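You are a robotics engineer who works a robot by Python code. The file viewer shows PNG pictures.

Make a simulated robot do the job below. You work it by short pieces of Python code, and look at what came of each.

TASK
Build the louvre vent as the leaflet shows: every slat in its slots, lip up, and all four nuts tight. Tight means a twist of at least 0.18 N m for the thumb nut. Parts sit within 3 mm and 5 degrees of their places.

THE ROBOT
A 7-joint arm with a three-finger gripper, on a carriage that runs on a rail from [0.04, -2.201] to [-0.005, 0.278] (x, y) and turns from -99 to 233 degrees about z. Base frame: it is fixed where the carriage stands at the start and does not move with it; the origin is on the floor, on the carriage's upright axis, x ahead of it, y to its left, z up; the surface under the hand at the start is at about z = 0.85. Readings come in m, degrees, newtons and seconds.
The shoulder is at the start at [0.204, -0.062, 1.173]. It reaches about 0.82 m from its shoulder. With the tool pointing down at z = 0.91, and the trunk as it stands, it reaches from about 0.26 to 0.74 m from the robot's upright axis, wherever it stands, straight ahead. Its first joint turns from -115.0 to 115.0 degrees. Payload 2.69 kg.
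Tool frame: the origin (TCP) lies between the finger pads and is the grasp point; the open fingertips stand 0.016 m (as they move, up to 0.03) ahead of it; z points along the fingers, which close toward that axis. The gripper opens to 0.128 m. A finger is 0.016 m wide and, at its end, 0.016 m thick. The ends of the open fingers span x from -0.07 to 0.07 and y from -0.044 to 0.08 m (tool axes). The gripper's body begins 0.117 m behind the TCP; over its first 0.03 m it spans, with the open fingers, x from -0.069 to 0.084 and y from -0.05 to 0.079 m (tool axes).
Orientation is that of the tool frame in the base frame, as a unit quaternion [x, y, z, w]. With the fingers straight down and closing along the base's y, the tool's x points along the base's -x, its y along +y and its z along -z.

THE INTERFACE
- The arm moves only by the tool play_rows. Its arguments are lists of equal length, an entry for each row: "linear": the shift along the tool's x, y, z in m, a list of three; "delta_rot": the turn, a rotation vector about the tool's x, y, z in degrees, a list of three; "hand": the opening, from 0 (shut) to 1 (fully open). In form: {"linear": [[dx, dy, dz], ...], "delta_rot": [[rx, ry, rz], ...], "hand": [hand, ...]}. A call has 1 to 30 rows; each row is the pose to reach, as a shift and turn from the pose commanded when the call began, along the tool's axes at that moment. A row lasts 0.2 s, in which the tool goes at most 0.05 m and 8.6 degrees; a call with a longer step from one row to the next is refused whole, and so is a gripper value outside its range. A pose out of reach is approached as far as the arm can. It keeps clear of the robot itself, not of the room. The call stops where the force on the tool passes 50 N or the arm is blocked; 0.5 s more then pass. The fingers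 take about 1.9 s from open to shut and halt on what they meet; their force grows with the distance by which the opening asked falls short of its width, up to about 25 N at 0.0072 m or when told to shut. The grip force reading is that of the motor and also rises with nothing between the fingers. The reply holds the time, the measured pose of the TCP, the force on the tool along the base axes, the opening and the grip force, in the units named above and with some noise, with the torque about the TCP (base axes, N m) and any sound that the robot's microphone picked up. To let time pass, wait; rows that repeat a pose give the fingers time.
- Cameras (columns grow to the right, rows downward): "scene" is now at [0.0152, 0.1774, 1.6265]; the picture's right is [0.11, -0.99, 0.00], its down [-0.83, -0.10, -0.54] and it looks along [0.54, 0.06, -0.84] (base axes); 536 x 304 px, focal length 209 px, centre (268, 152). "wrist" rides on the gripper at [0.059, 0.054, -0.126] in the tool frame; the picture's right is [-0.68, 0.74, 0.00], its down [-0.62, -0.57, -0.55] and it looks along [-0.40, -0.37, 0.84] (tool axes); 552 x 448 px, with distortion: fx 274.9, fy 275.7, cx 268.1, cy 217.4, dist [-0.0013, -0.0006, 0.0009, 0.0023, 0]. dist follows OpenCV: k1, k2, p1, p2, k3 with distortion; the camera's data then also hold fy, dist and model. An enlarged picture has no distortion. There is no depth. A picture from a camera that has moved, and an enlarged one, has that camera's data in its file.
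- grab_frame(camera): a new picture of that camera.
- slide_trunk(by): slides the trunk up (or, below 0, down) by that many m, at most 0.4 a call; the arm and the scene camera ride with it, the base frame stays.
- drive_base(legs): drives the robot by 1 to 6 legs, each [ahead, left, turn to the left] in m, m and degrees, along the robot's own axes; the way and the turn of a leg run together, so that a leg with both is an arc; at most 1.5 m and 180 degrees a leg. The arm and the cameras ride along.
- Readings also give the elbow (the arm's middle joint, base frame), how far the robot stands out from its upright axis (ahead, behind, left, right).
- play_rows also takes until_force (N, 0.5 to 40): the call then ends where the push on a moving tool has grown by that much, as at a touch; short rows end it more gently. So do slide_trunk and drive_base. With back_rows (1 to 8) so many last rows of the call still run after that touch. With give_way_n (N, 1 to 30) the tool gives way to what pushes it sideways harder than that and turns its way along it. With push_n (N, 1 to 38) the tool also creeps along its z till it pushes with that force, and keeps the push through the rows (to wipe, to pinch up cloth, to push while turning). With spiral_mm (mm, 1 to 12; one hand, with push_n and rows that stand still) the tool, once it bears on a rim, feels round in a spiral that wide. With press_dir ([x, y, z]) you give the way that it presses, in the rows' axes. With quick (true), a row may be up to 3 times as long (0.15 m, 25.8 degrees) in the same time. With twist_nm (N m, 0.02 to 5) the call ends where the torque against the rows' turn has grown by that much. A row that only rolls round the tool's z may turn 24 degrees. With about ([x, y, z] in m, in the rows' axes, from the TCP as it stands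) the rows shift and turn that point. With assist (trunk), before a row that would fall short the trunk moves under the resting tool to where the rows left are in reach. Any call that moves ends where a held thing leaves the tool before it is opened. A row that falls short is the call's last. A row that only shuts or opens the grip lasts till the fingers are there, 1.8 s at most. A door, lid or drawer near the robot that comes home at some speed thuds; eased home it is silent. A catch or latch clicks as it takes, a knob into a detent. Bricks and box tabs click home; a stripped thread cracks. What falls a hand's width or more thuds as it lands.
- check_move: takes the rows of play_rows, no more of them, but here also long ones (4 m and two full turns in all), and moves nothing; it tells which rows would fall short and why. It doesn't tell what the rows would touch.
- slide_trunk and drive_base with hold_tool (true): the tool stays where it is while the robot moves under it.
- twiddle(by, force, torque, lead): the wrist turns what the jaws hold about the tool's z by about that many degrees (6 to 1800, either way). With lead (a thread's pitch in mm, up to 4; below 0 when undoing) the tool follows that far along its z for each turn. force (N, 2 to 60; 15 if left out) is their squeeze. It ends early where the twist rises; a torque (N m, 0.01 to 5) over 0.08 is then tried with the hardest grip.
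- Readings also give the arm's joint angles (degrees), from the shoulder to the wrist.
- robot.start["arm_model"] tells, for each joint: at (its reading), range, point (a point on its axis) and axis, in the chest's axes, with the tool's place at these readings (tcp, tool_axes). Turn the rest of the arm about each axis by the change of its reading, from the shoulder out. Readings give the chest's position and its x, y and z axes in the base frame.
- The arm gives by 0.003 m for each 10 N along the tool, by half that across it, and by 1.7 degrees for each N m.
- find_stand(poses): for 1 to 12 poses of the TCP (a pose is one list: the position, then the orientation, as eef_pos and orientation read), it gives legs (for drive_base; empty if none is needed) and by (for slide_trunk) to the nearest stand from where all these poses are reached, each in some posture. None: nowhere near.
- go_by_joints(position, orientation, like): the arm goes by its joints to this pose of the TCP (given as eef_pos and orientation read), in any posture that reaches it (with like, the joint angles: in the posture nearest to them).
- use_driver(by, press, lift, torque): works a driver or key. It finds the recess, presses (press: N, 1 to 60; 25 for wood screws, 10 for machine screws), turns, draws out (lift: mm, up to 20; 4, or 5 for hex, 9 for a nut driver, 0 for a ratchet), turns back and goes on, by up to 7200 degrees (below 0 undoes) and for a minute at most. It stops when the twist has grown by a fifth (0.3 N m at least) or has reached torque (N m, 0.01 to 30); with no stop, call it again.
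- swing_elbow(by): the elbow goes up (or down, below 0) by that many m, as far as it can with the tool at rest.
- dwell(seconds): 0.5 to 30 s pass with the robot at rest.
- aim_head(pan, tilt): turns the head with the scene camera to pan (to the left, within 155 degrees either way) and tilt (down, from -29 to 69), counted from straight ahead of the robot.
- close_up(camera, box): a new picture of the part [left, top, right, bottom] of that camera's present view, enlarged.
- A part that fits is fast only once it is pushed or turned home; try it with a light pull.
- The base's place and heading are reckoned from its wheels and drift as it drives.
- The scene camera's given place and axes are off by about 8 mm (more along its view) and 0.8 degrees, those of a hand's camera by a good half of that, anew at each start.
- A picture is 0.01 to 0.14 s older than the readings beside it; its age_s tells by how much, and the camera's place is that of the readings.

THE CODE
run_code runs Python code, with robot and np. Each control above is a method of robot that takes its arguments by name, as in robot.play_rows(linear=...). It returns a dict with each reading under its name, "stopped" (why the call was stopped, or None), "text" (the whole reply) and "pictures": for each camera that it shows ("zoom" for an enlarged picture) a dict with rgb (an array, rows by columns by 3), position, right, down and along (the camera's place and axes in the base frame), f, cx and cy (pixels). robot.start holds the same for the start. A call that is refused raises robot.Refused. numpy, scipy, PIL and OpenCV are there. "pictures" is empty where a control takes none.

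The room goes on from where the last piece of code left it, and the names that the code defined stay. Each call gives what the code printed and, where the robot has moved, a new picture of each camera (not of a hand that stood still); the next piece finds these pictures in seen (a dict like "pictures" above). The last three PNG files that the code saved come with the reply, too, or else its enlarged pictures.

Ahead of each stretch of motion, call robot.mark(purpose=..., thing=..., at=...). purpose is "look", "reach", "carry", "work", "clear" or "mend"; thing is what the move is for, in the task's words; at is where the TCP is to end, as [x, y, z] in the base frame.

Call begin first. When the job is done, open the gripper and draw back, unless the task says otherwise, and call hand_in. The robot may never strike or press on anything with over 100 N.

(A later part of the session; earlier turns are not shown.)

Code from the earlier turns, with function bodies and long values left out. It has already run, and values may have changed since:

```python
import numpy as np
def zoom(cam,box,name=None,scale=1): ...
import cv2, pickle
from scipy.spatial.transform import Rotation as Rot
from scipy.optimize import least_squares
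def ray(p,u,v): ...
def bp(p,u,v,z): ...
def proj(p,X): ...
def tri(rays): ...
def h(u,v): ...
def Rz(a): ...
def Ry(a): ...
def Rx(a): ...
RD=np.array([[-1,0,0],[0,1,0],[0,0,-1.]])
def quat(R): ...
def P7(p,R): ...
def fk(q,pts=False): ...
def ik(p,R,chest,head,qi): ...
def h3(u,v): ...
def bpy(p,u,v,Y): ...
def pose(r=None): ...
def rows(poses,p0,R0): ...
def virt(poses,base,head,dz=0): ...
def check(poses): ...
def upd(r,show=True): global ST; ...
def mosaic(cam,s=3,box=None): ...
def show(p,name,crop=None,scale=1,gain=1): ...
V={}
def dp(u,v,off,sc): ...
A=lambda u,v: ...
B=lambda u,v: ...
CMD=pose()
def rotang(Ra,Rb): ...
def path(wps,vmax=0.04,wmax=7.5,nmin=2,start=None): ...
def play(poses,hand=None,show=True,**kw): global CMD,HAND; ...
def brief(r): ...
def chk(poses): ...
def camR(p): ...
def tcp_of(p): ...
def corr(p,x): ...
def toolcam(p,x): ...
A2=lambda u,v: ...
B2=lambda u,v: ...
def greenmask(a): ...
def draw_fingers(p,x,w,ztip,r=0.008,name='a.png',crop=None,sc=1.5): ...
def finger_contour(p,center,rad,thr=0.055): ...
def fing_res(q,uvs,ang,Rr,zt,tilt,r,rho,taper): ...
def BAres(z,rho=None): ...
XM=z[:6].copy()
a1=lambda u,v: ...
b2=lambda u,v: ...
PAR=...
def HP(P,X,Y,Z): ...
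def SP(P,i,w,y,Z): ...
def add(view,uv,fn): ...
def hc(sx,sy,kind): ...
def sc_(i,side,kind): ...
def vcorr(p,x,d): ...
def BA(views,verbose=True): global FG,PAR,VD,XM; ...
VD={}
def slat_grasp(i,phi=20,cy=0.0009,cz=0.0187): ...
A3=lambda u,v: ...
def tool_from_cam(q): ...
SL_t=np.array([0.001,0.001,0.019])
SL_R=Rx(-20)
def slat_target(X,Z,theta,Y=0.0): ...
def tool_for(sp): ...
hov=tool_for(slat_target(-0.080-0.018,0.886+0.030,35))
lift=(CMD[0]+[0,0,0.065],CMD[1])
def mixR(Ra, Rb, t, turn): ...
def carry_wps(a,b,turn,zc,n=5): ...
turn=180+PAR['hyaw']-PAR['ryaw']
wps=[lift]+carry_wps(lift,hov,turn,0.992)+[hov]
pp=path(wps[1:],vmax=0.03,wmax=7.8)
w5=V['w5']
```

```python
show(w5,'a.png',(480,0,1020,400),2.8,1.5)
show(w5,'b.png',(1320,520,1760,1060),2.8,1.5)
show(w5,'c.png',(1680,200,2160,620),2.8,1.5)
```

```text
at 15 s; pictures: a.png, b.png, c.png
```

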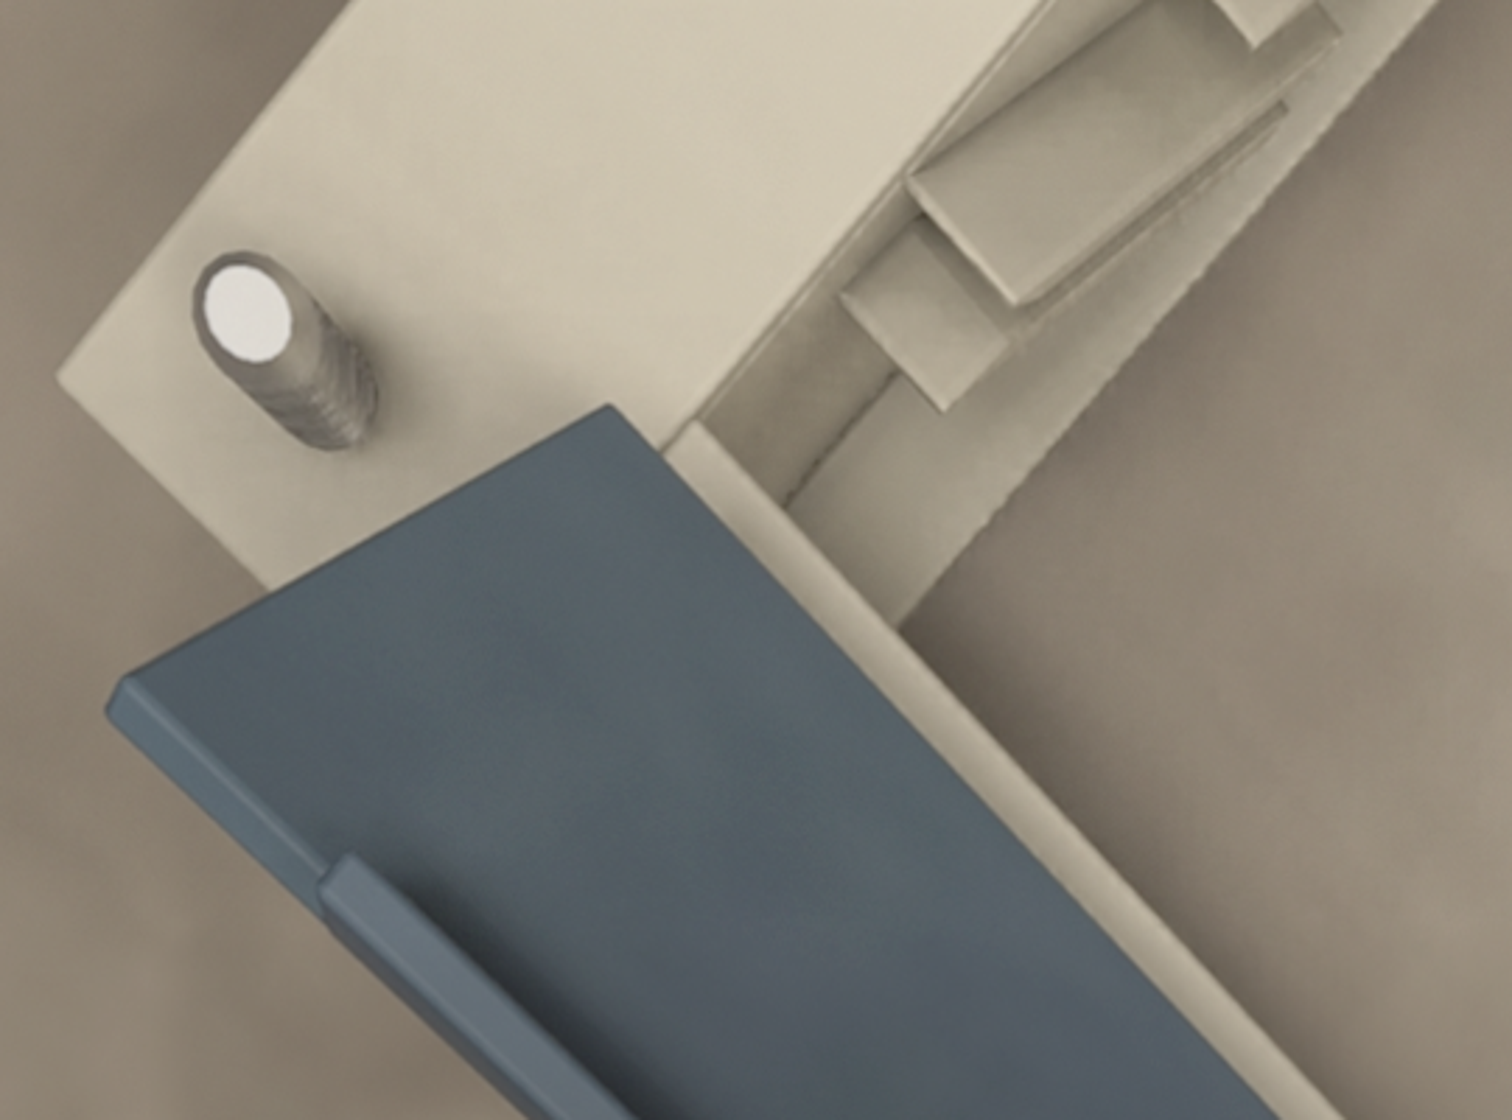

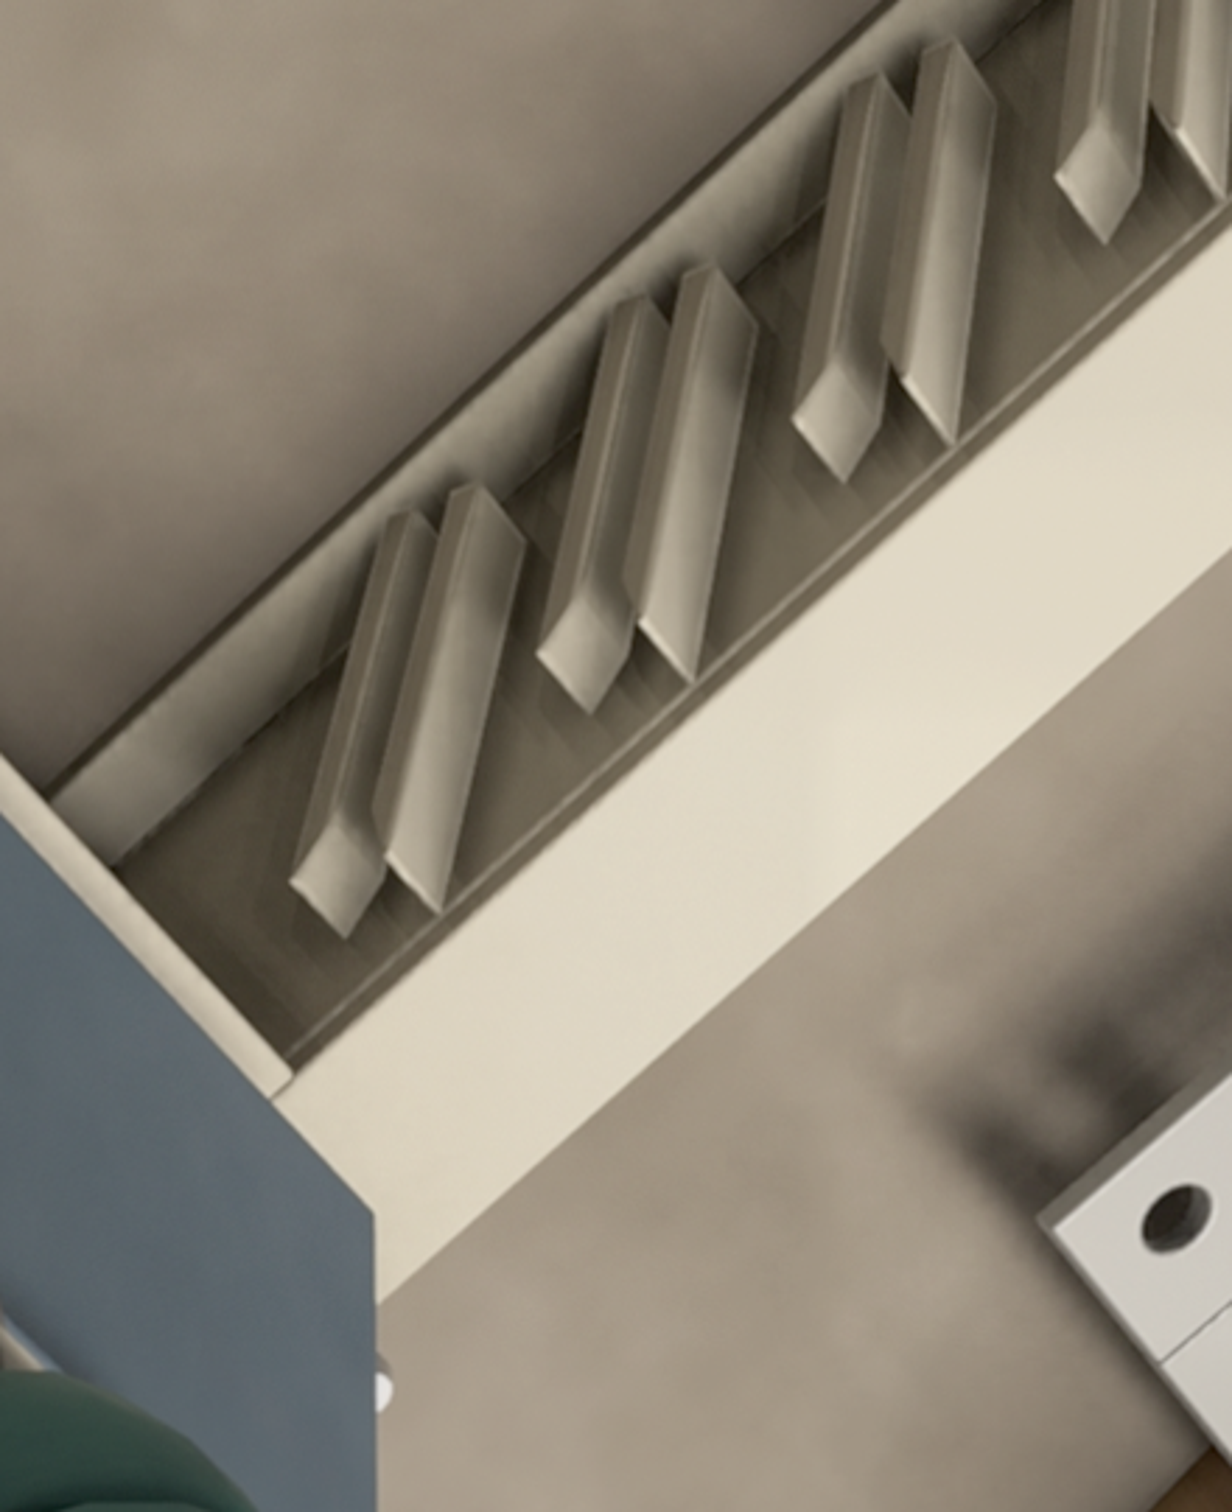

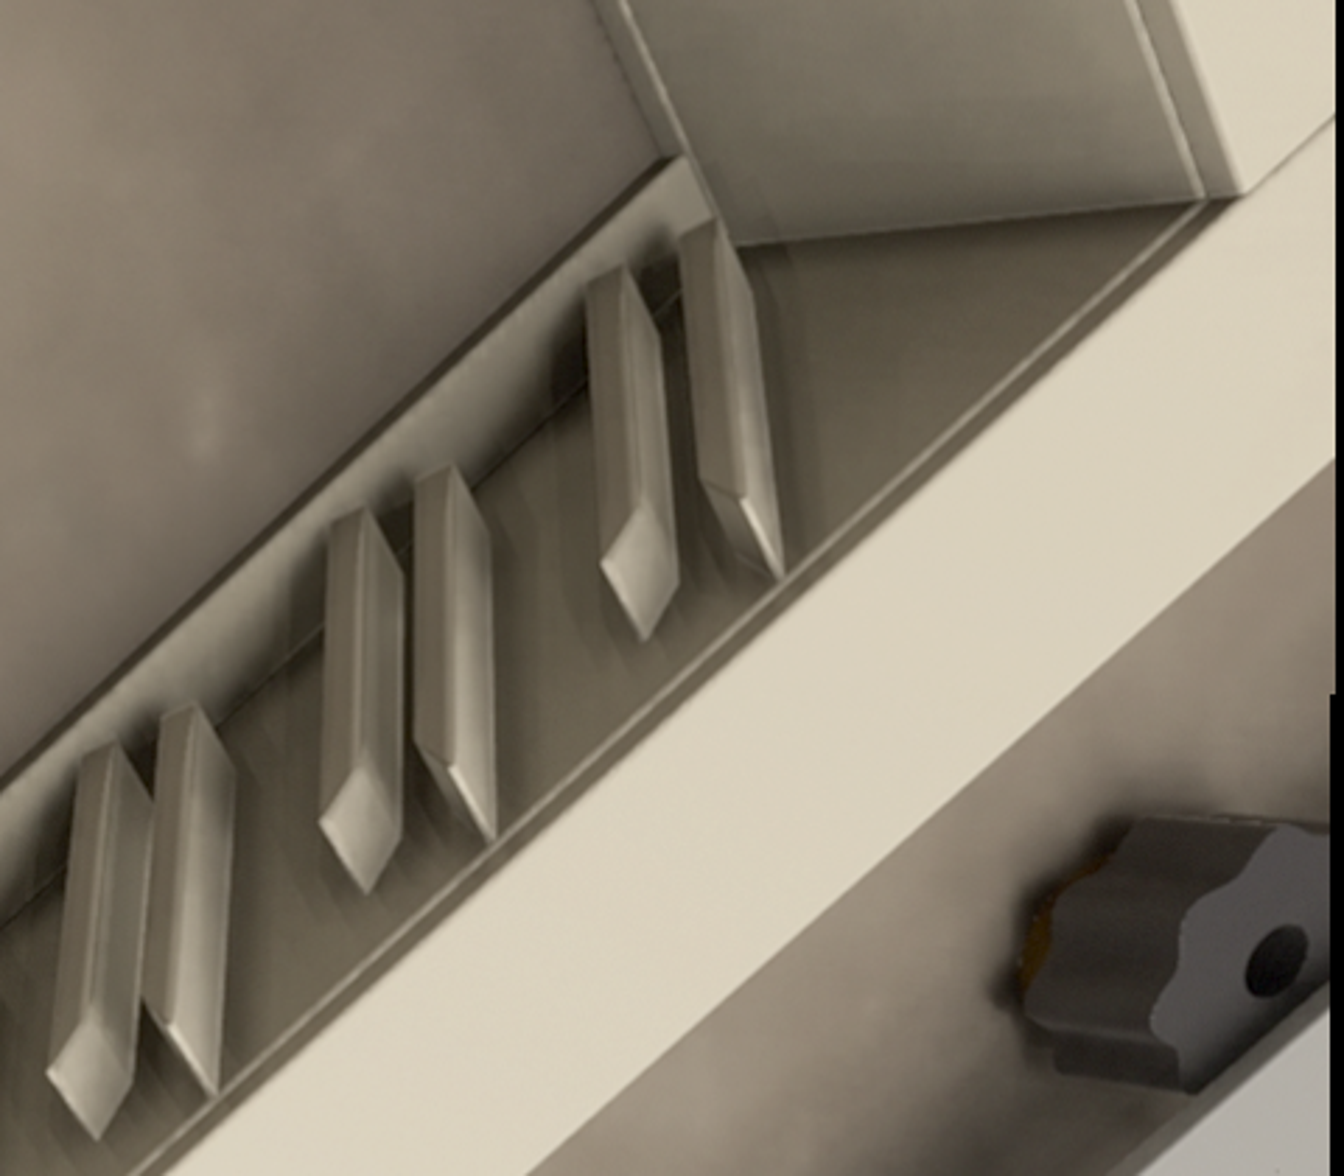

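```python
PAR.update(pitch=0.027,rd=0.008,Xl=-0.083,Zl=-0.011,Xu=-0.077,Zu=-0.005,Xc=-0.076,Zc=-0.014,Xd=-0.074,Zd=-0.012,Xe=-0.05,Ze=-0.038,Xf=-0.048,Zf=-0.036,Zledge=-0.042,ld=0.008)
def rib(i,side,k,free): return lambda P: HP(P,P['X'+k]+i*P['pitch'],side*(P['hb']-P['hw']-(P['rd'] if free else 0)),P['hz']+P['Z'+k])
a5=lambda u,v: dp(u,v,(480,0),2.8);b5=lambda u,v: dp(u,v,(1320,520),2.8);c5=lambda u,v: dp(u,v,(1680,200),2.8)
add('w5',a5(57,377),hc(-1,1,'o'));add('w5',a5(248,314),hc(-1,1,'s'));add('w5',a5(697,420),hc(-1,1,'i'));add('w5',b5(293,1077),hc(-1,-1,'i'));add('w5',c5(1246,196),hc(1,-1,'i'))
add('w5',c5(682,157),lambda P: HP(P,P['ha']-P['hw'],-(P['hb']-P['hw']-P['rd']),P['hz']+P['Zledge']))
for uv,k in [((838,295),(0,1,'l',0)),((944,411),(0,1,'l',1)),((906,179),(0,1,'u',0)),((1015,305),(0,1,'u',1)),((1253,49),(1,1,'l',1)),((1010,340),(0,1,'c',1))]: add('w5',a5(*uv),rib(*k))
for uv,k in [((290,882),(0,-1,'l',1)),((345,940),(0,-1,'l',0)),((386,854),(0,-1,'u',1)),((440,913),(0,-1,'u',0)),((338,822),(0,-1,'c',1)),((372,812),(0,-1,'d',1)),((412,510),(0,-1,'e',1)),((450,490),(0,-1,'f',1)),((536,653),(1,-1,'l',1)),((590,714),(1,-1,'l',0)),((639,619),(1,-1,'u',1)),((693,683),(1,-1,'u',0)),((792,417),(2,-1,'l',1)),((844,484),(2,-1,'l',0)),((901,377),(2,-1,'u',1)),((953,445),(2,-1,'u',0))]: add('w5',b5(*uv),rib(*k))
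for uv,k in [((48,1072),(3,-1,'l',1)),((97,1142),(3,-1,'l',0)),((168,1021),(3,-1,'u',1)),((216,1096),(3,-1,'u',0)),((319,822),(4,-1,'l',1)),((367,896),(4,-1,'l',0)),((449,763),(4,-1,'u',1)),((493,843),(4,-1,'u',0)),((600,565),(5,-1,'l',1)),((645,643),(5,-1,'l',0)),((742,497),(5,-1,'u',1)),((782,581),(5,-1,'u',0)),((645,508),(5,-1,'c',1)),((700,478),(5,-1,'d',1)),((625,265),(5,-1,'e',1)),((679,235),(5,-1,'f',1))]: add('w5',c5(*uv),rib(*k))
for j,(u_,l_) in enumerate([((207,114),(255,74)),((153,232),(199,195)),((105,336),(149,300)),((64,430),(105,396))]):
    add('w2',B2(*u_),rib(j+2,1,'u',1));add('w2',B2(*l_),rib(j+2,1,'l',1))
PAR.pop('ld')
BA(['w1','w2','w3','w5'])
def SLp(kind,side):
    P=PAR;H=P['stop']-P['sbot'];x=side*P['sl']/2;xl=side*(P['sl']/2-P['lipin'])
    return np.array({'tf':(x,0,0),'tn':(x,P['st'],0),'bn':(x,P['st'],H),'bf':(x,0,H),'l1':(xl,P['l1w'],-P['l1v']),'l2':(xl,P['l2w'],-P['l2v'])}[kind])
q=toolcam(w5,XM)
ob=[(a5(105,712),('tf',1)),(a5(124,678),('tn',1)),(a5(610,403),('bn',1)),(a5(352,853),('l2',1)),(a5(317,883),('l1',1)),(b5(375,1214),('bn',-1))]
def f(z):
    R=Rot.from_rotvec(z[3:]).as_matrix()@Rx(-20);res=[proj(q,z[:3]+R@SLp(*k))[0]-uv for uv,k in ob]
    a,b=proj(q,[z[:3]+R@SLp('bn',-1),z[:3]+R@SLp('tn',-1)]);d=(b-a)/np.linalg.norm(b-a);e=np.array(b5(376,1450))-a
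    return np.r_[np.concatenate(res),d[0]*e[1]-d[1]*e[0]]
s=least_squares(f,np.r_[SL_t,0,0,0],x_scale=0.001);print(s.x[:3]*1000,np.degrees(s.x[3:]),s.fun.round(1));sd=np.sqrt(np.diag(np.linalg.inv(s.jac.T@s.jac)));print(sd[:3]*1000,np.degrees(sd[3:]))
```

```text
mount [5.3895 0.7019 0.5091] [ 0.3179 -0.2904  0.3453] sd [0.421  0.2788 1.4419] [0.0524 0.0677 0.0839]
finger [ 7.8218 -0.2071 72.6438 16.0047 23.4479 20.7471 30.0045 19.1334]
{'hx': (0.5241, 0.7), 'hy': (0.3415, 0.6), 'hyaw': (-9.6043, 91.6), 'hz': (0.8949, 1.6), 'ha': (0.1183, 0.4), 'hb': (0.123, 0.4), 'hw': (0.0236, 0.1), 'hl': (0.8527, 1.7), 'sa': (0.1085, 0.3), 'sb': (0.1136, 0.3), 'sz': (0.9123, 1.6), 'ryaw': (1.0015, 99.9), 'sl': (0.1967, 0.5), 'stop': (0.898, 1.4), 'sbot': (0.8549, 1.5), 'st': (0.0018, 0.1), 'lipin': (0.0109, 0.1), 'l1w': (0.0056, 0.2), 'l1v': (0.006, 0.3), 'l2w': (0.007, 0.2), 'l2v': (0.0049, 0.3), 'x0': (0.4189, 0.6), 'x1': (0.4526, 0.6), 'x2': (0.4864, 0.7), 'x3': (0.5202, 0.7), 'x4': (0.554, 0.8), 'x5': (0.5878, 0.9), 'y0': (0.6367, 0.5), 'y1': (0.6372, 0.5), 'y2': (0.6378, 0.5), 'y3': (0.6385, 0.5), 'y4': (0.6391, 0.5), 'y5': (0.6397, 0.5), 'pitch': (0.0268, 0.1), 'rd': (0.008, 0.1), 'Xl': (-0.0833, 0.3), 'Zl': (-0.0089, 0.2), 'Xu': (-0.0769, 0.3), 'Zu': (-0.0028, 0.2), 'Xc': (-0.0774, 0.3), 'Zc': (-0.0107, 0.3), 'Xd': (-0.0749, 0.3), 'Zd': (-0.0084, 0.3), 'Xe': (-0.0504, 0.3), 'Ze': (-0.0382, 0.4), 'Xf': (-0.0472, 0.3), 'Zf': (-0.0361, 0.4), 'Zledge': (-0.0428, 0.4)}
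w1 [-0.0948 -0.1032 -0.2997] [ 0.0267 -0.0067  0.0617]
w2 [ 0.1161  1.2959 -0.3623] [ 0.0279 -0.0236 -0.0366]
w3 [-0.3673 -0.4975  0.3075] [-0.0439  0.0051  0.0249]
w5 [ 0.3423 -0.2513  0.3542] [-0.0115  0.003  -0.0441]
rms 0.7562450251819537 max 4.925080636558391 [77 68 14 58]
[ 0.8733  1.9773 18.8598] [ 2.056   0.1572 -0.0059] [ 1.1 -1.   0.3 -0.  -0.6 -0.  -1.5 -0.2  0.5  1.2 -0.2  0.1  0.3]
[0.1171 0.1477 0.3307] [0.2265 0.149  0.0708]
at 15 s; pictures: none, as the robot has not moved
```

```python
from scipy.ndimage import map_coordinates, gaussian_filter, gaussian_filter1d
def T4(p,R):
    T=np.eye(4);T[:3,:3]=R;T[:3,3]=p;return T
def PR(T): return T[:3,3].copy(),T[:3,:3].copy()
def ap(T,X): return np.asarray(X)@T[:3,:3].T+T[:3,3]
def dT(z): return T4(z[:3],Rot.from_rotvec(z[3:6]).as_matrix())
def chans(p):
    if 'ch' not in p:
        a=p['rgb'].astype(np.float32);a=np.stack([gaussian_filter(a[...,i],0.7) for i in range(3)],-1)
        s=a.sum(-1)+15
        p['ch']=dict(lum=np.log(s),blue=(a[...,2]-a[...,0])/s*8,green=(a[...,1]-a[...,2])/s,gr=(a[...,1]-a[...,0])/s,L=a.mean(-1))
    return p['ch']
def samp(img,uv): return map_coordinates(img,[uv[...,1],uv[...,0]],order=1,mode='nearest')
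def find_edges(p,q,T,edges,rng,step=0.003):
    """edges: (A,B,inside point offset,channel,test); returns model points, tangents, found pixels"""
    ch=chans(p);Hh,Ww=ch['lum'].shape;out=[]
    for ei,(Aa,Bb,ins,cn,test) in enumerate(edges):
        Aa=np.array(Aa,float);Bb=np.array(Bb,float);n=max(3,int(np.linalg.norm(Bb-Aa)/step))
        X=Aa+np.outer((np.arange(n)+.5)/n,Bb-Aa);Xw=ap(T,X)
        okz=(Xw-q['position'])@q['along']>0.03
        uv=proj(q,Xw);tg=proj(q,ap(T,X+(Bb-Aa)*1e-3))-uv;tg/=np.linalg.norm(tg,axis=1)[:,None]+1e-12
        nr=np.c_[-tg[:,1],tg[:,0]];sg=np.sign(((proj(q,ap(T,X+np.array(ins)*1e-3))-uv)*nr).sum(1));nr*=sg[:,None]
        ss=np.arange(-rng-2,rng+2.01,0.5)
        for i in range(n):
            if not okz[i] or not(6<uv[i,0]<Ww-7 and 6<uv[i,1]<Hh-7): continue
            P=uv[i]+ss[:,None]*nr[i]
            pr=np.mean([samp(ch[cn],P+k*tg[i]) for k in(-2,-1,0,1,2)],0)
            g=gaussian_filter1d(pr,1.2,order=1,mode='nearest')*2
            gg=g[4:-4];j=int(np.argmax(gg*(1-0.3*np.abs(ss[4:-4])/rng)))+4
            if g[j]<0.02 or g[j]<g[j-1] or g[j]<g[j+1]: continue
            den=g[j-1]-2*g[j]+g[j+1];o=0.5*(g[j-1]-g[j+1])/den if den<0 else 0
            f=uv[i]+(ss[j]+o*0.5)*nr[i]
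            if test and not test(ch,f+4*nr[i],f-4*nr[i]): continue
            out.append((X[i],nr[i],f,ei))
    return out
def v1(im,uv): return float(samp(im,uv[None])[0])
def t_flange(ch,i,o): return v1(ch['blue'],i)<-0.12 and v1(ch['blue'],o)<-0.1 and v1(ch['gr'],o)<0.012 and v1(ch['L'],i)>90 and v1(ch['L'],o)>25
def t_slat(ch,i,o): return v1(ch['blue'],i)>0.1 and v1(ch['green'],i)<0.0 and v1(ch['blue'],o)<0.03 and v1(ch['gr'],o)<0.02
def housing_edges():
    a,b,w=PAR['ha'],PAR['hb'],PAR['hw'];E=[]
    for s in(1,-1):
        E.append(((s*a,-b,0),(s*a,b,0),(-s,0,0),'lum',t_flange));E.append(((-a,s*b,0),(a,s*b,0),(0,-s,0),'lum',t_flange))
        E.append(((s*(a-w),-b+w,0),(s*(a-w),b-w,0),(s,0,0),'lum',t_flange));E.append(((-a+w,s*(b-w),0),(a-w,s*(b-w),0),(0,s,0),'lum',t_flange))
    return E
def slat_edges():
    L=PAR['sl']/2;xl=L-PAR['lipin']
    return [(SLp('tn',1),SLp('bn',1),(-1,0,0),'blue',t_slat),(SLp('tn',-1),SLp('bn',-1),(1,0,0),'blue',t_slat),(SLp('bn',1),SLp('bn',-1),(0,0,-1),'blue',t_slat),((L,0,0),(xl,0,0),(0,1,0),'blue',t_slat)]
def fit_edges(p,q,T,edges,sig,rngs=(14,8,4,3),step=0.003,draw=None,extra=None):
    T0=T.copy();z=np.zeros(6);sig=np.array(sig,float)
    for rng in rngs:
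        F=find_edges(p,q,T0@dT(z),edges,rng,step)
        X=np.array([f[0] for f in F]);N=np.array([f[1] for f in F]);U=np.array([f[2] for f in F]);EI=np.array([f[3] for f in F])
        def f(z): return np.r_[((proj(q,ap(T0@dT(z),X))-U)*N).sum(1)/1.0,z/sig]
        s=least_squares(f,z,x_scale=0.001,loss='cauchy',f_scale=max(1.0,rng/3));z=s.x
    e=s.fun[:-6];info={int(k):(int((EI==k).sum()),round(float(np.median(e[EI==k])),1)) for k in np.unique(EI)}
    T=T0@dT(z)
    if draw is not None:
        for u in U: cv2.circle(draw,(int(round(u[0])),int(round(u[1]))),2,(255,0,0),-1)
        for Aa,Bb,*_ in edges:
            pts=ap(T,np.linspace(Aa,Bb,30));pts=pts[(pts-q['position'])@q['along']>0.03]
            if len(pts)>1: cv2.polylines(draw,[(proj(q,pts)*16).astype(np.int32)],False,(0,255,255),1,cv2.LINE_AA,4)
    return T,z,info
def TH0(): return T4((PAR['hx'],PAR['hy'],PAR['hz']),Rz(PAR['hyaw']))
def canvas(p,gain=1.5): return np.ascontiguousarray(np.clip(255*(p['rgb']/255.)**(1/gain),0,255).astype(np.uint8))
SL_t=s.x[:3].copy();SL_R=Rot.from_rotvec(s.x[3:]).as_matrix()@Rx(-20)
THW=TH0()
def measure(p,slat=True,name='a.png',sc=0.7):
    """housing and held slat in the tool frame"""
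    im=canvas(p);q=toolcam(p,XM);tp,tR=tcp_of(p)
    Th,z,info=fit_edges(p,q,np.linalg.inv(T4(tp,tR))@THW,housing_edges(),[.003,.003,.001,.003,.003,.01],draw=im)
    print('housing shift',(z[:3]*1000).round(2),np.degrees(z[3:]).round(2),info)
    Ts=None
    if slat:
        Ts,z,info=fit_edges(p,q,T4(SL_t,SL_R),slat_edges(),[.003,.001,.001,.05,.02,.02],step=0.0015,draw=im)
        print('slat shift',(z[:3]*1000).round(2),np.degrees(z[3:]).round(2),info)
        rel=np.linalg.inv(Th)@Ts
        print('bottom corners in housing',(ap(rel,[(SLp('bn',k)+SLp('bf',k))/2 for k in(1,-1)])*1000).round(1).tolist(),'lean',round(np.degrees(np.arctan2(rel[0,2],-rel[2,2])),1))
    if name: show(im,name,None,sc)
    return Th,Ts
Th,Ts=measure(w5)
```

```text
housing shift [-0.26  0.37 -0.3 ] [-0.14  0.21  0.01] {1: (6, 0.3), 2: (12, 0.2), 3: (6, 0.1), 4: (3, 1.2), 5: (44, 0.2), 6: (45, 0.0), 7: (31, 0.1)}
slat shift [ 0.07 -0.17  0.22] [ 0.05 -0.11  0.01] {0: (20, -0.0), 1: (22, 0.0), 2: (127, 0.0), 3: (1, 3.5)}
bottom corners in housing [[-99.7, 98.5, 21.1], [-99.6, -98.2, 19.8]] lean 33.2
at 15 s; pictures: a.png
```

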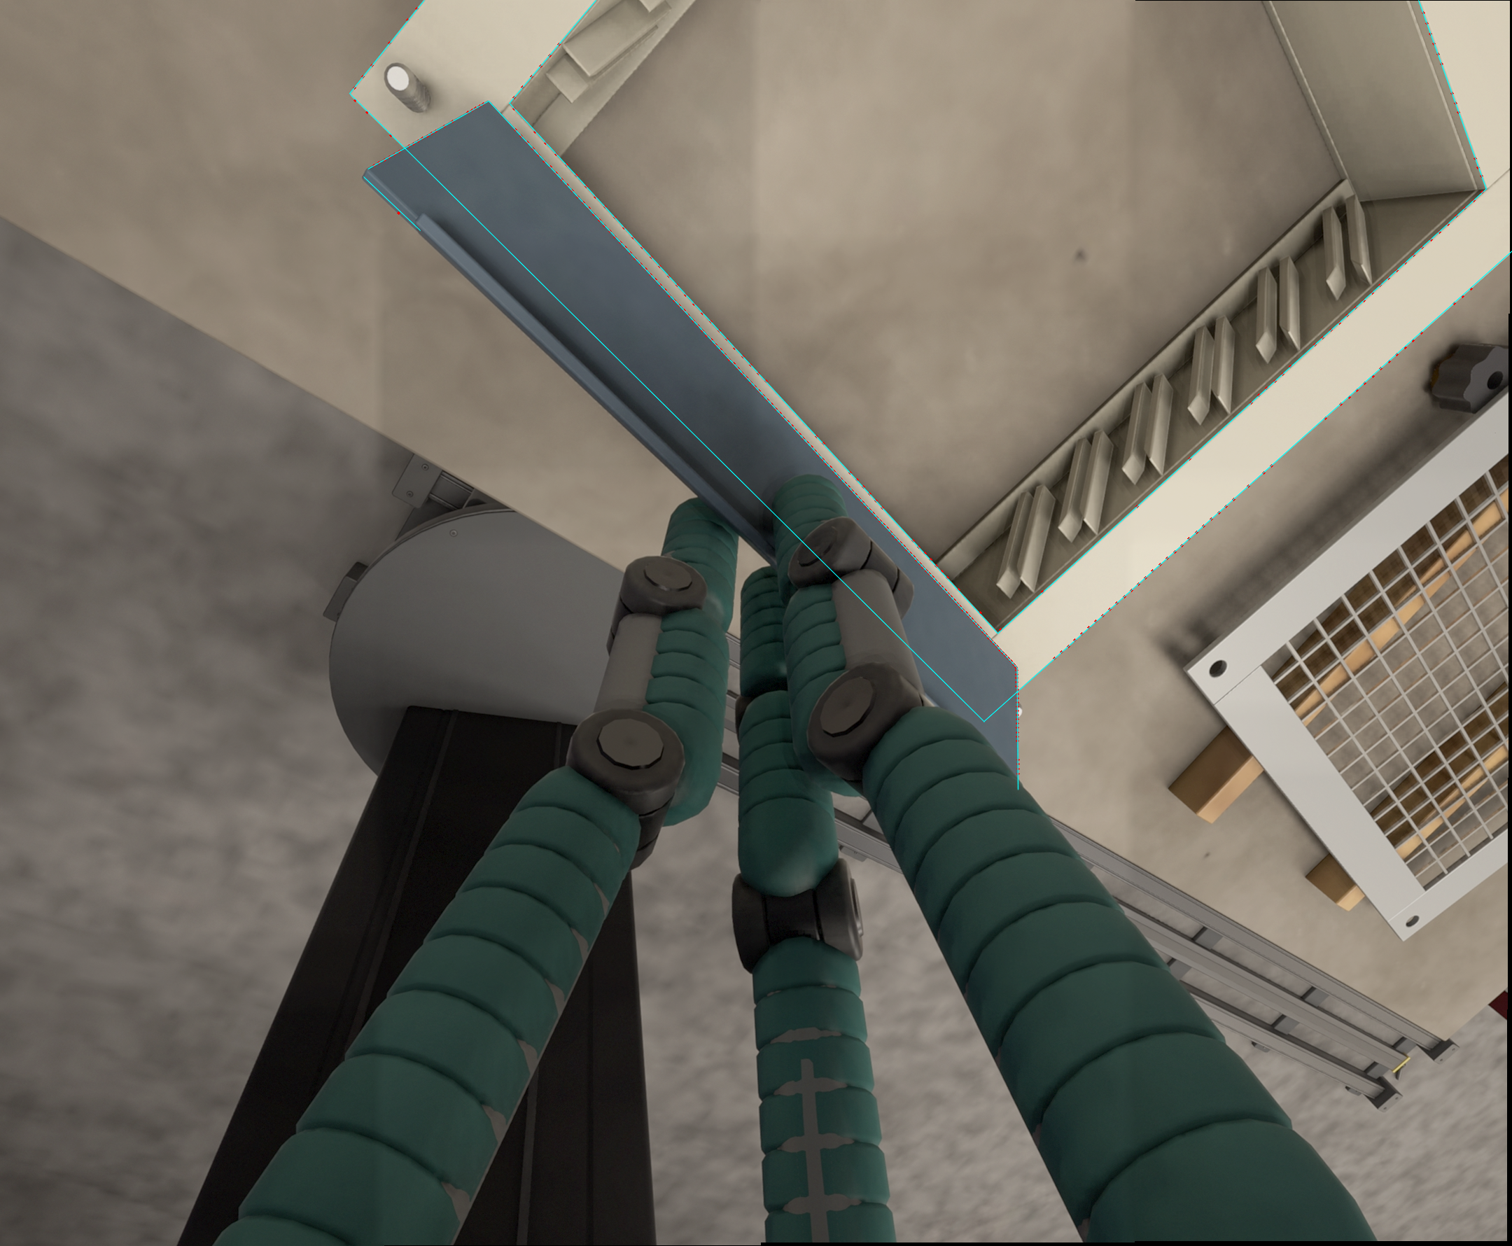

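```python
def slat_in_housing(X,Z,theta,Y=0.0):
    Rs=Ry(-theta)@Rz(-90)@RD;H=PAR['stop']-PAR['sbot']
    return T4(np.array([X,Y,Z])-Rs@np.array([0,PAR['st']/2,H]),Rs)
def set_local(Th,Ts=None):
    global HL,TS
    HL=T4(*CMD)@Th
    if Ts is not None: TS=Ts
def ins_pose(X,Z,theta,Y=0.0): return PR(HL@slat_in_housing(X/1000,Z/1000,theta,Y/1000)@np.linalg.inv(TS))
tp,tR=tool_from_cam(vcorr(w5,XM,VD['w5']));Thb=np.linalg.inv(T4(tp,tR))@TH0()
print('BA',(ap(np.linalg.inv(Thb)@Ts,[(SLp('bn',k)+SLp('bf',k))/2 for k in(1,-1)])*1000).round(1))
set_local(Thb,Ts)
e=ins_pose(-85.5,3.5,38);print(e[0],chk([e,ins_pose(-70.2,-16.3,38)]))
r=play(path([e],vmax=0.008,wmax=3))
V['w6']=mosaic('wrist',4,(100,0,510,300));w6=V['w6']
Th,Ts=measure(w6,sc=0.9)
```

```text
BA [[-99.5  98.6  21.3]
 [-99.5 -98.   20.5]]
[0.406  0.3594 0.9485] every row is in reach
time_s: 16.7 | eef_pos: [0.4062, 0.3594, 0.9485] | ft_force: [-0.7, 1.1, -0.3] | wrist_torque: [-0.02, -0.02, -0.02] | grip_width: 0.0123 | grasp_force: 25.1 | joint angles: [60.6, -95.0, 25.7, 139.3, -75.9, 22.3, -141.7] | joints allow a turn about the tool's z of: [150.0, -50.0] err mm [ 0.2 -0.  -0. ] deg [ 0.18  0.22 -0.13]
housing shift [-0.86  1.41 -2.85] [-0.78 -0.4   0.19] {1: (1, -0.3), 2: (9, -1.0), 3: (4, 0.7), 4: (27, 0.2), 5: (47, 0.1), 7: (40, 0.1)}
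slat shift [ 0.25 -0.57  0.56] [-0.46 -0.14 -0.12] {0: (20, -0.0), 1: (19, -0.0), 2: (84, -0.0), 3: (3, 0.7)}
bottom corners in housing [[-85.1, 99.1, 6.0], [-86.1, -97.5, 4.2]] lean 38.0
at 17 s; pictures: scene, wrist, a.png
```

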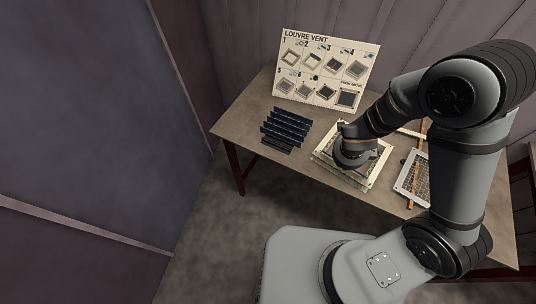

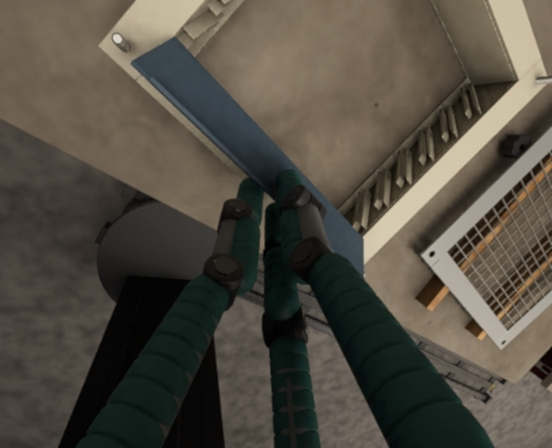

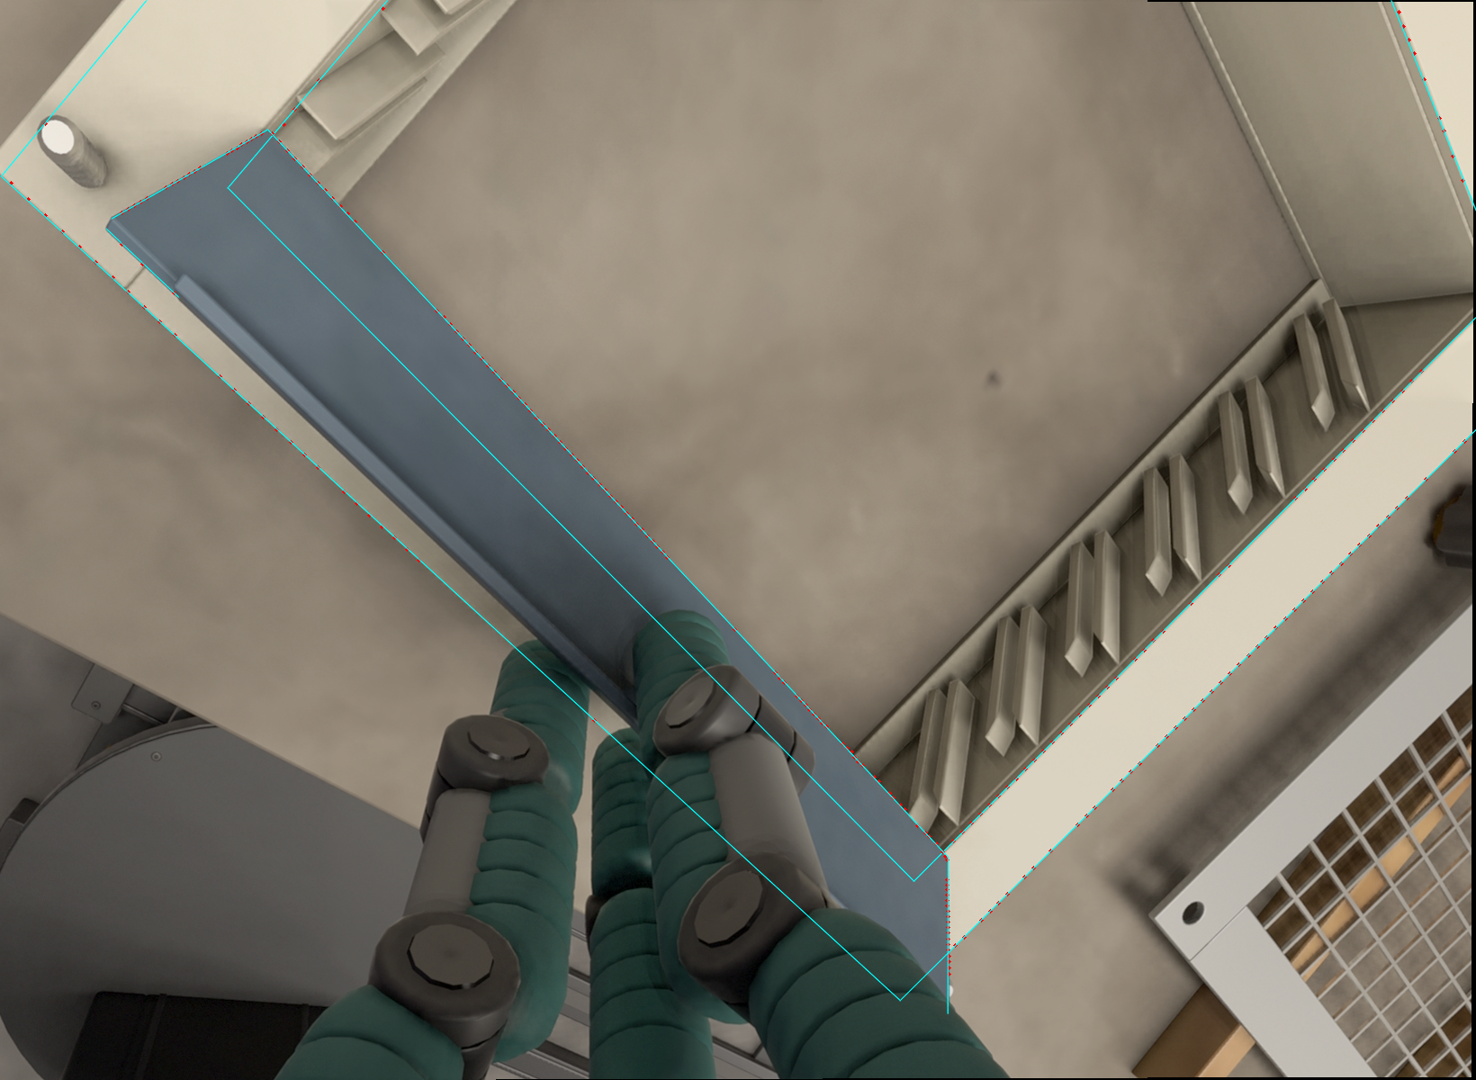

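```python
def fit_edges(p,q,T,edges,sig,rngs=(26,16,8,4,3),step=0.002,draw=None):
    T0=T.copy();z=np.zeros(6);sig=np.array(sig,float)
    for rng in rngs:
        F=find_edges(p,q,T0@dT(z),edges,rng,step)
        X=np.array([f[0] for f in F]);N=np.array([f[1] for f in F]);U=np.array([f[2] for f in F]);EI=np.array([f[3] for f in F])
        cnt=np.array([(EI==k).sum() for k in EI]);w=np.sqrt(np.minimum(1,12/cnt))/0.8;c=max(1.2,rng/2)
        def e_(z): return ((proj(q,ap(T0@dT(z),X))-U)*N).sum(1)
        def f(z):
            e=e_(z);return np.r_[w*np.sign(e)*c*np.sqrt(np.log1p((e/c)**2)),z/sig*(c if rng>8 else 1)]
        z=least_squares(f,z,x_scale=0.001).x
    e=e_(z);info={int(k):(int((EI==k).sum()),round(float(np.median(e[EI==k])),1)) for k in np.unique(EI)}
    T=T0@dT(z)
    if draw is not None:
        for u in U: cv2.circle(draw,(int(round(u[0])),int(round(u[1]))),2,(255,0,0),-1)
        for Aa,Bb,*_ in edges:
            pts=ap(T,np.linspace(Aa,Bb,30));pts=pts[(pts-q['position'])@q['along']>0.03]
            if len(pts)>1: cv2.polylines(draw,[(proj(q,pts)*16).astype(np.int32)],False,(0,255,255),1,cv2.LINE_AA,4)
    return T,z,info
def measure(p,slat=True,name='a.png',sc=0.7,init=None):
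    im=canvas(p);q=toolcam(p,XM);tp,tR=tcp_of(p)
    Th,z,info=fit_edges(p,q,np.linalg.inv(T4(tp,tR))@(THW if init is None else init),housing_edges(),[.003,.003,.0012,.002,.002,.006],draw=im)
    print('housing shift',(z[:3]*1000).round(2),np.degrees(z[3:]).round(2),info)
    Ts=None
    if slat:
        Ts,z,info=fit_edges(p,q,T4(SL_t,SL_R),slat_edges(),[.003,.0006,.001,.05,.02,.01],step=0.0015,draw=im)
        print('slat shift',(z[:3]*1000).round(2),np.degrees(z[3:]).round(2),info)
        rel=np.linalg.inv(Th)@Ts
        print('bottom corners in housing',(ap(rel,[(SLp('bn',k)+SLp('bf',k))/2 for k in(1,-1)])*1000).round(1).tolist(),'lean',round(np.degrees(np.arctan2(rel[0,2],-rel[2,2])),1))
    if name: show(im,name,None,sc)
    return Th,Ts
measure(w5,name=None)
V['w6']=mosaic('wrist',4,(80,0,552,300));w6=V['w6']
Th,Ts=measure(w6,sc=0.8)
show(w6,'b.png',(250,0,700,330),3,1.5);show(w6,'c.png',(950,720,1250,1100),3,1.5)
```

```text
housing shift [-0.33  0.36 -0.19] [-0.04  0.18  0.03] {1: (11, -0.1), 2: (11, 0.2), 3: (14, 0.0), 4: (7, 0.4), 5: (67, 0.6), 6: (63, 0.6), 7: (69, 0.2)}
slat shift [ 0.18 -0.45 -0.02] [-0.48 -0.2  -0.06] {0: (21, -0.1), 1: (13, 0.0), 2: (107, 0.1), 3: (4, 0.2)}
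bottom corners in housing [[-99.6, 98.6, 21.0], [-99.6, -98.0, 20.4]] lean 33.7
housing shift [-1.11  1.85 -0.78] [ 0.03 -0.12 -0.09] {0: (31, 0.3), 1: (13, 0.3), 2: (4, 1.5), 3: (9, 0.3), 4: (39, -0.0), 5: (55, 0.5), 6: (1, -0.7), 7: (59, 0.7)}
slat shift [ 0.1  -0.39  0.36] [-0.28  0.04 -0.03] {0: (15, -0.1), 1: (15, -0.1), 2: (92, 0.2), 3: (6, 0.2)}
bottom corners in housing [[-85.5, 98.3, 2.6], [-85.4, -98.4, 3.0]] lean 38.1
at 17 s; pictures: a.png, b.png, c.png
```

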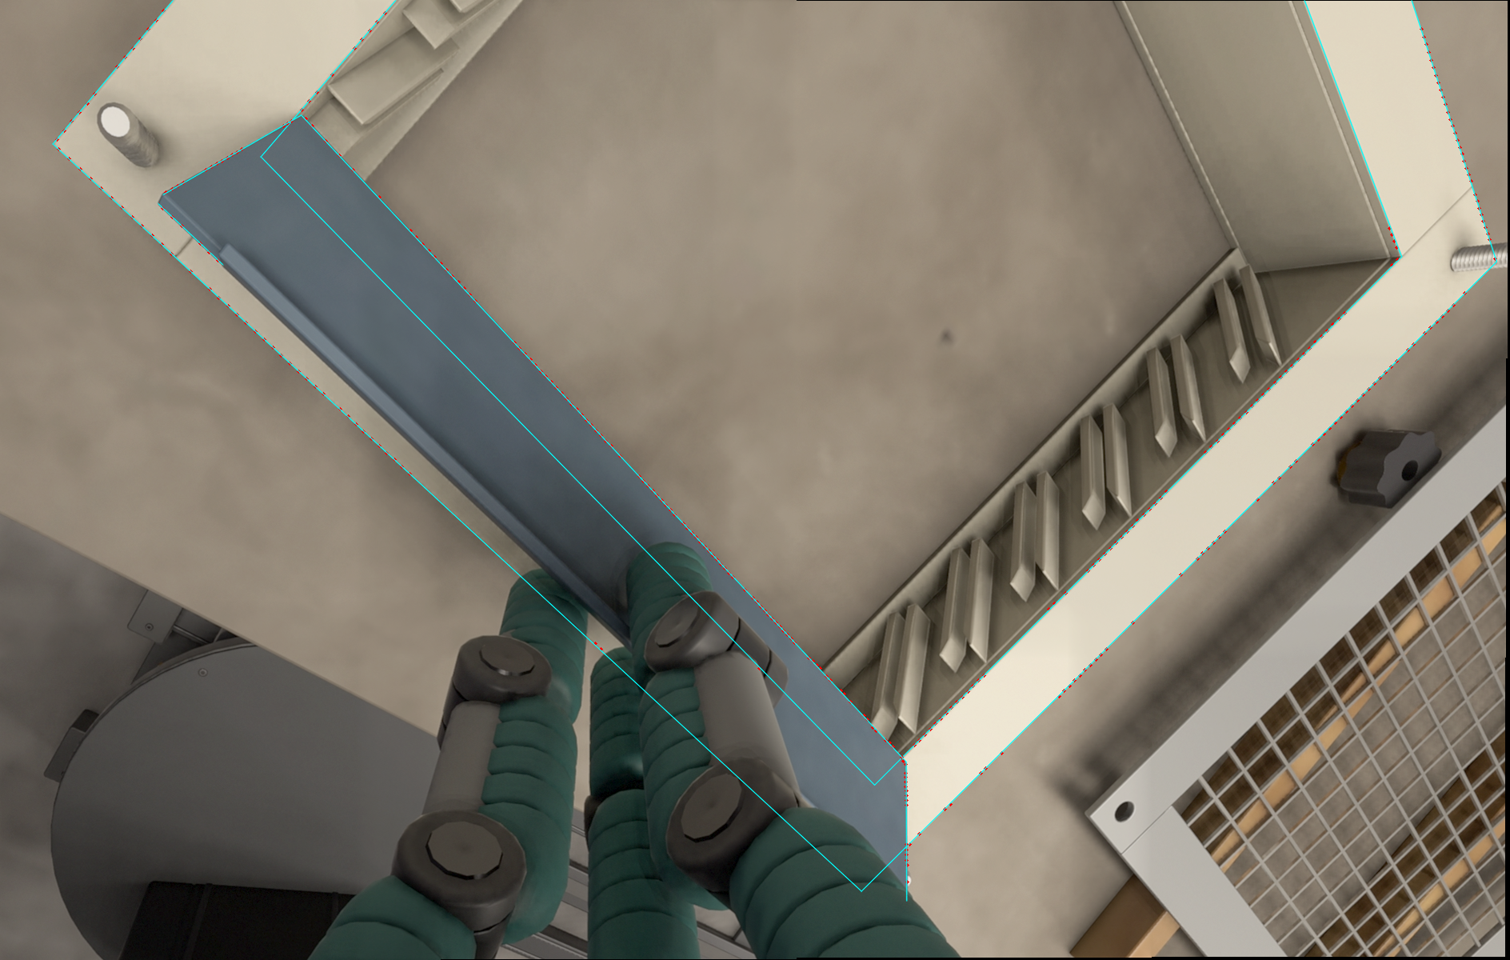

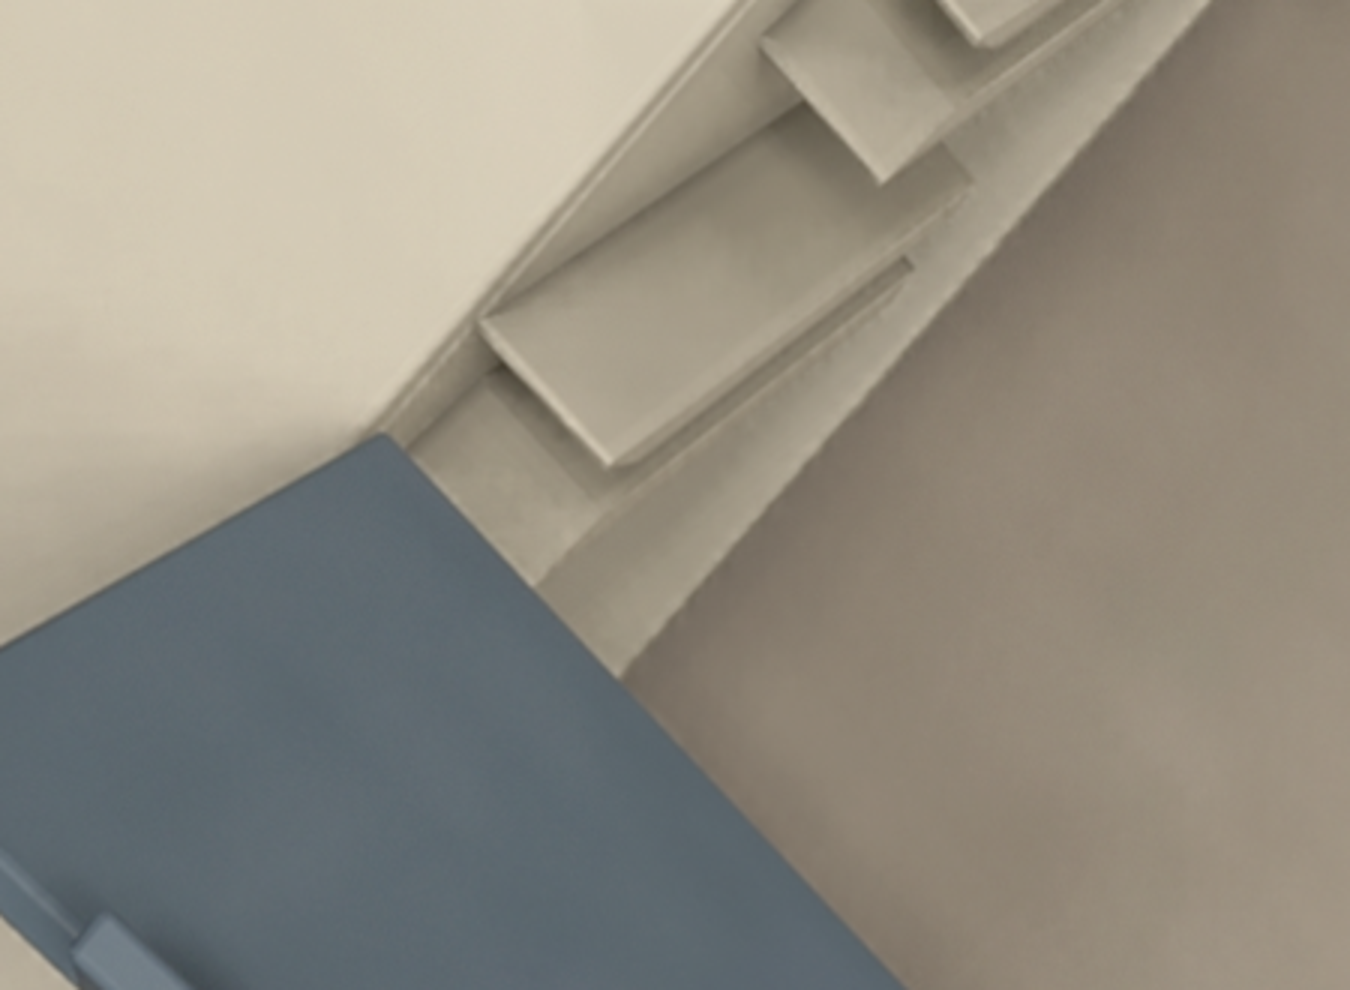

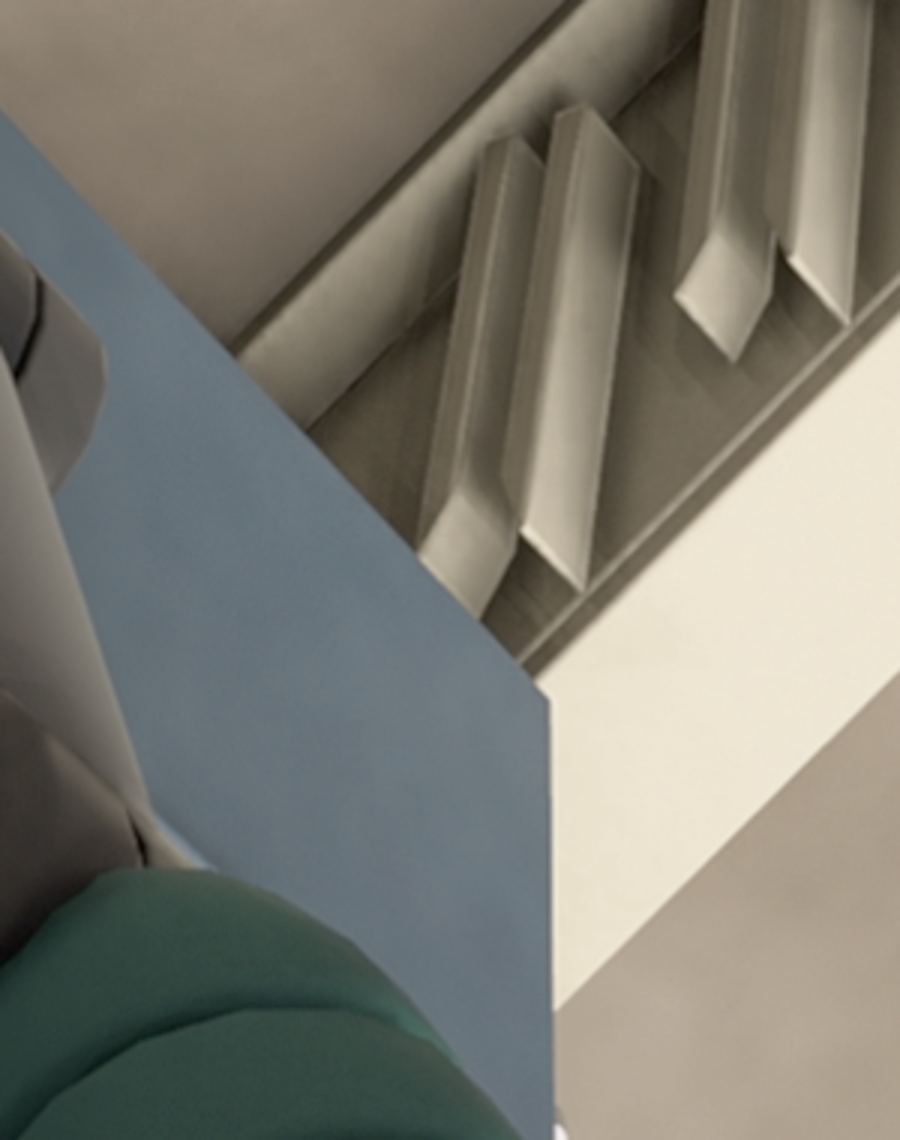

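```python
set_local(Th,Ts)
r=play(path([ins_pose(-76.1,-9.3,38),ins_pose(-70.4,-16.0,38)],vmax=0.004,wmax=3),until_force=4)
V['w7']=mosaic('wrist',4,(60,0,552,300));w7=V['w7']
Th,Ts=measure(w7,sc=0.78)
```

```text
time_s: 18.8 | eef_pos: [0.4211, 0.3581, 0.9307] | ft_force: [0.4, -0.1, -0.8] | wrist_torque: [-0.06, 0.01, 0.04] | grip_width: 0.0123 | grasp_force: 24.8 | joint angles: [64.9, -96.0, 31.2, 135.0, -81.3, 20.9, -138.7] | joints allow a turn about the tool's z of: [150.0, -60.0] err mm [0.2 1.2 0.8] deg [ 0.07  0.33 -0.09]
housing shift [ 0.16  1.48 -0.32] [-0.09 -0.01 -0.07] {0: (11, 1.0), 1: (14, 0.4), 2: (24, 1.2), 3: (8, 0.6), 4: (30, -0.1), 5: (79, 0.5), 7: (53, 0.7)}
slat shift [ 0.37 -0.62  0.29] [-0.5 -0.4 -0.2] {0: (15, -0.1), 1: (12, -0.0), 2: (69, -0.1), 3: (7, -0.1)}
bottom corners in housing [[-71.0, 98.3, -15.9], [-71.1, -98.4, -14.7]] lean 38.2
at 19 s; pictures: scene, wrist, a.png
```

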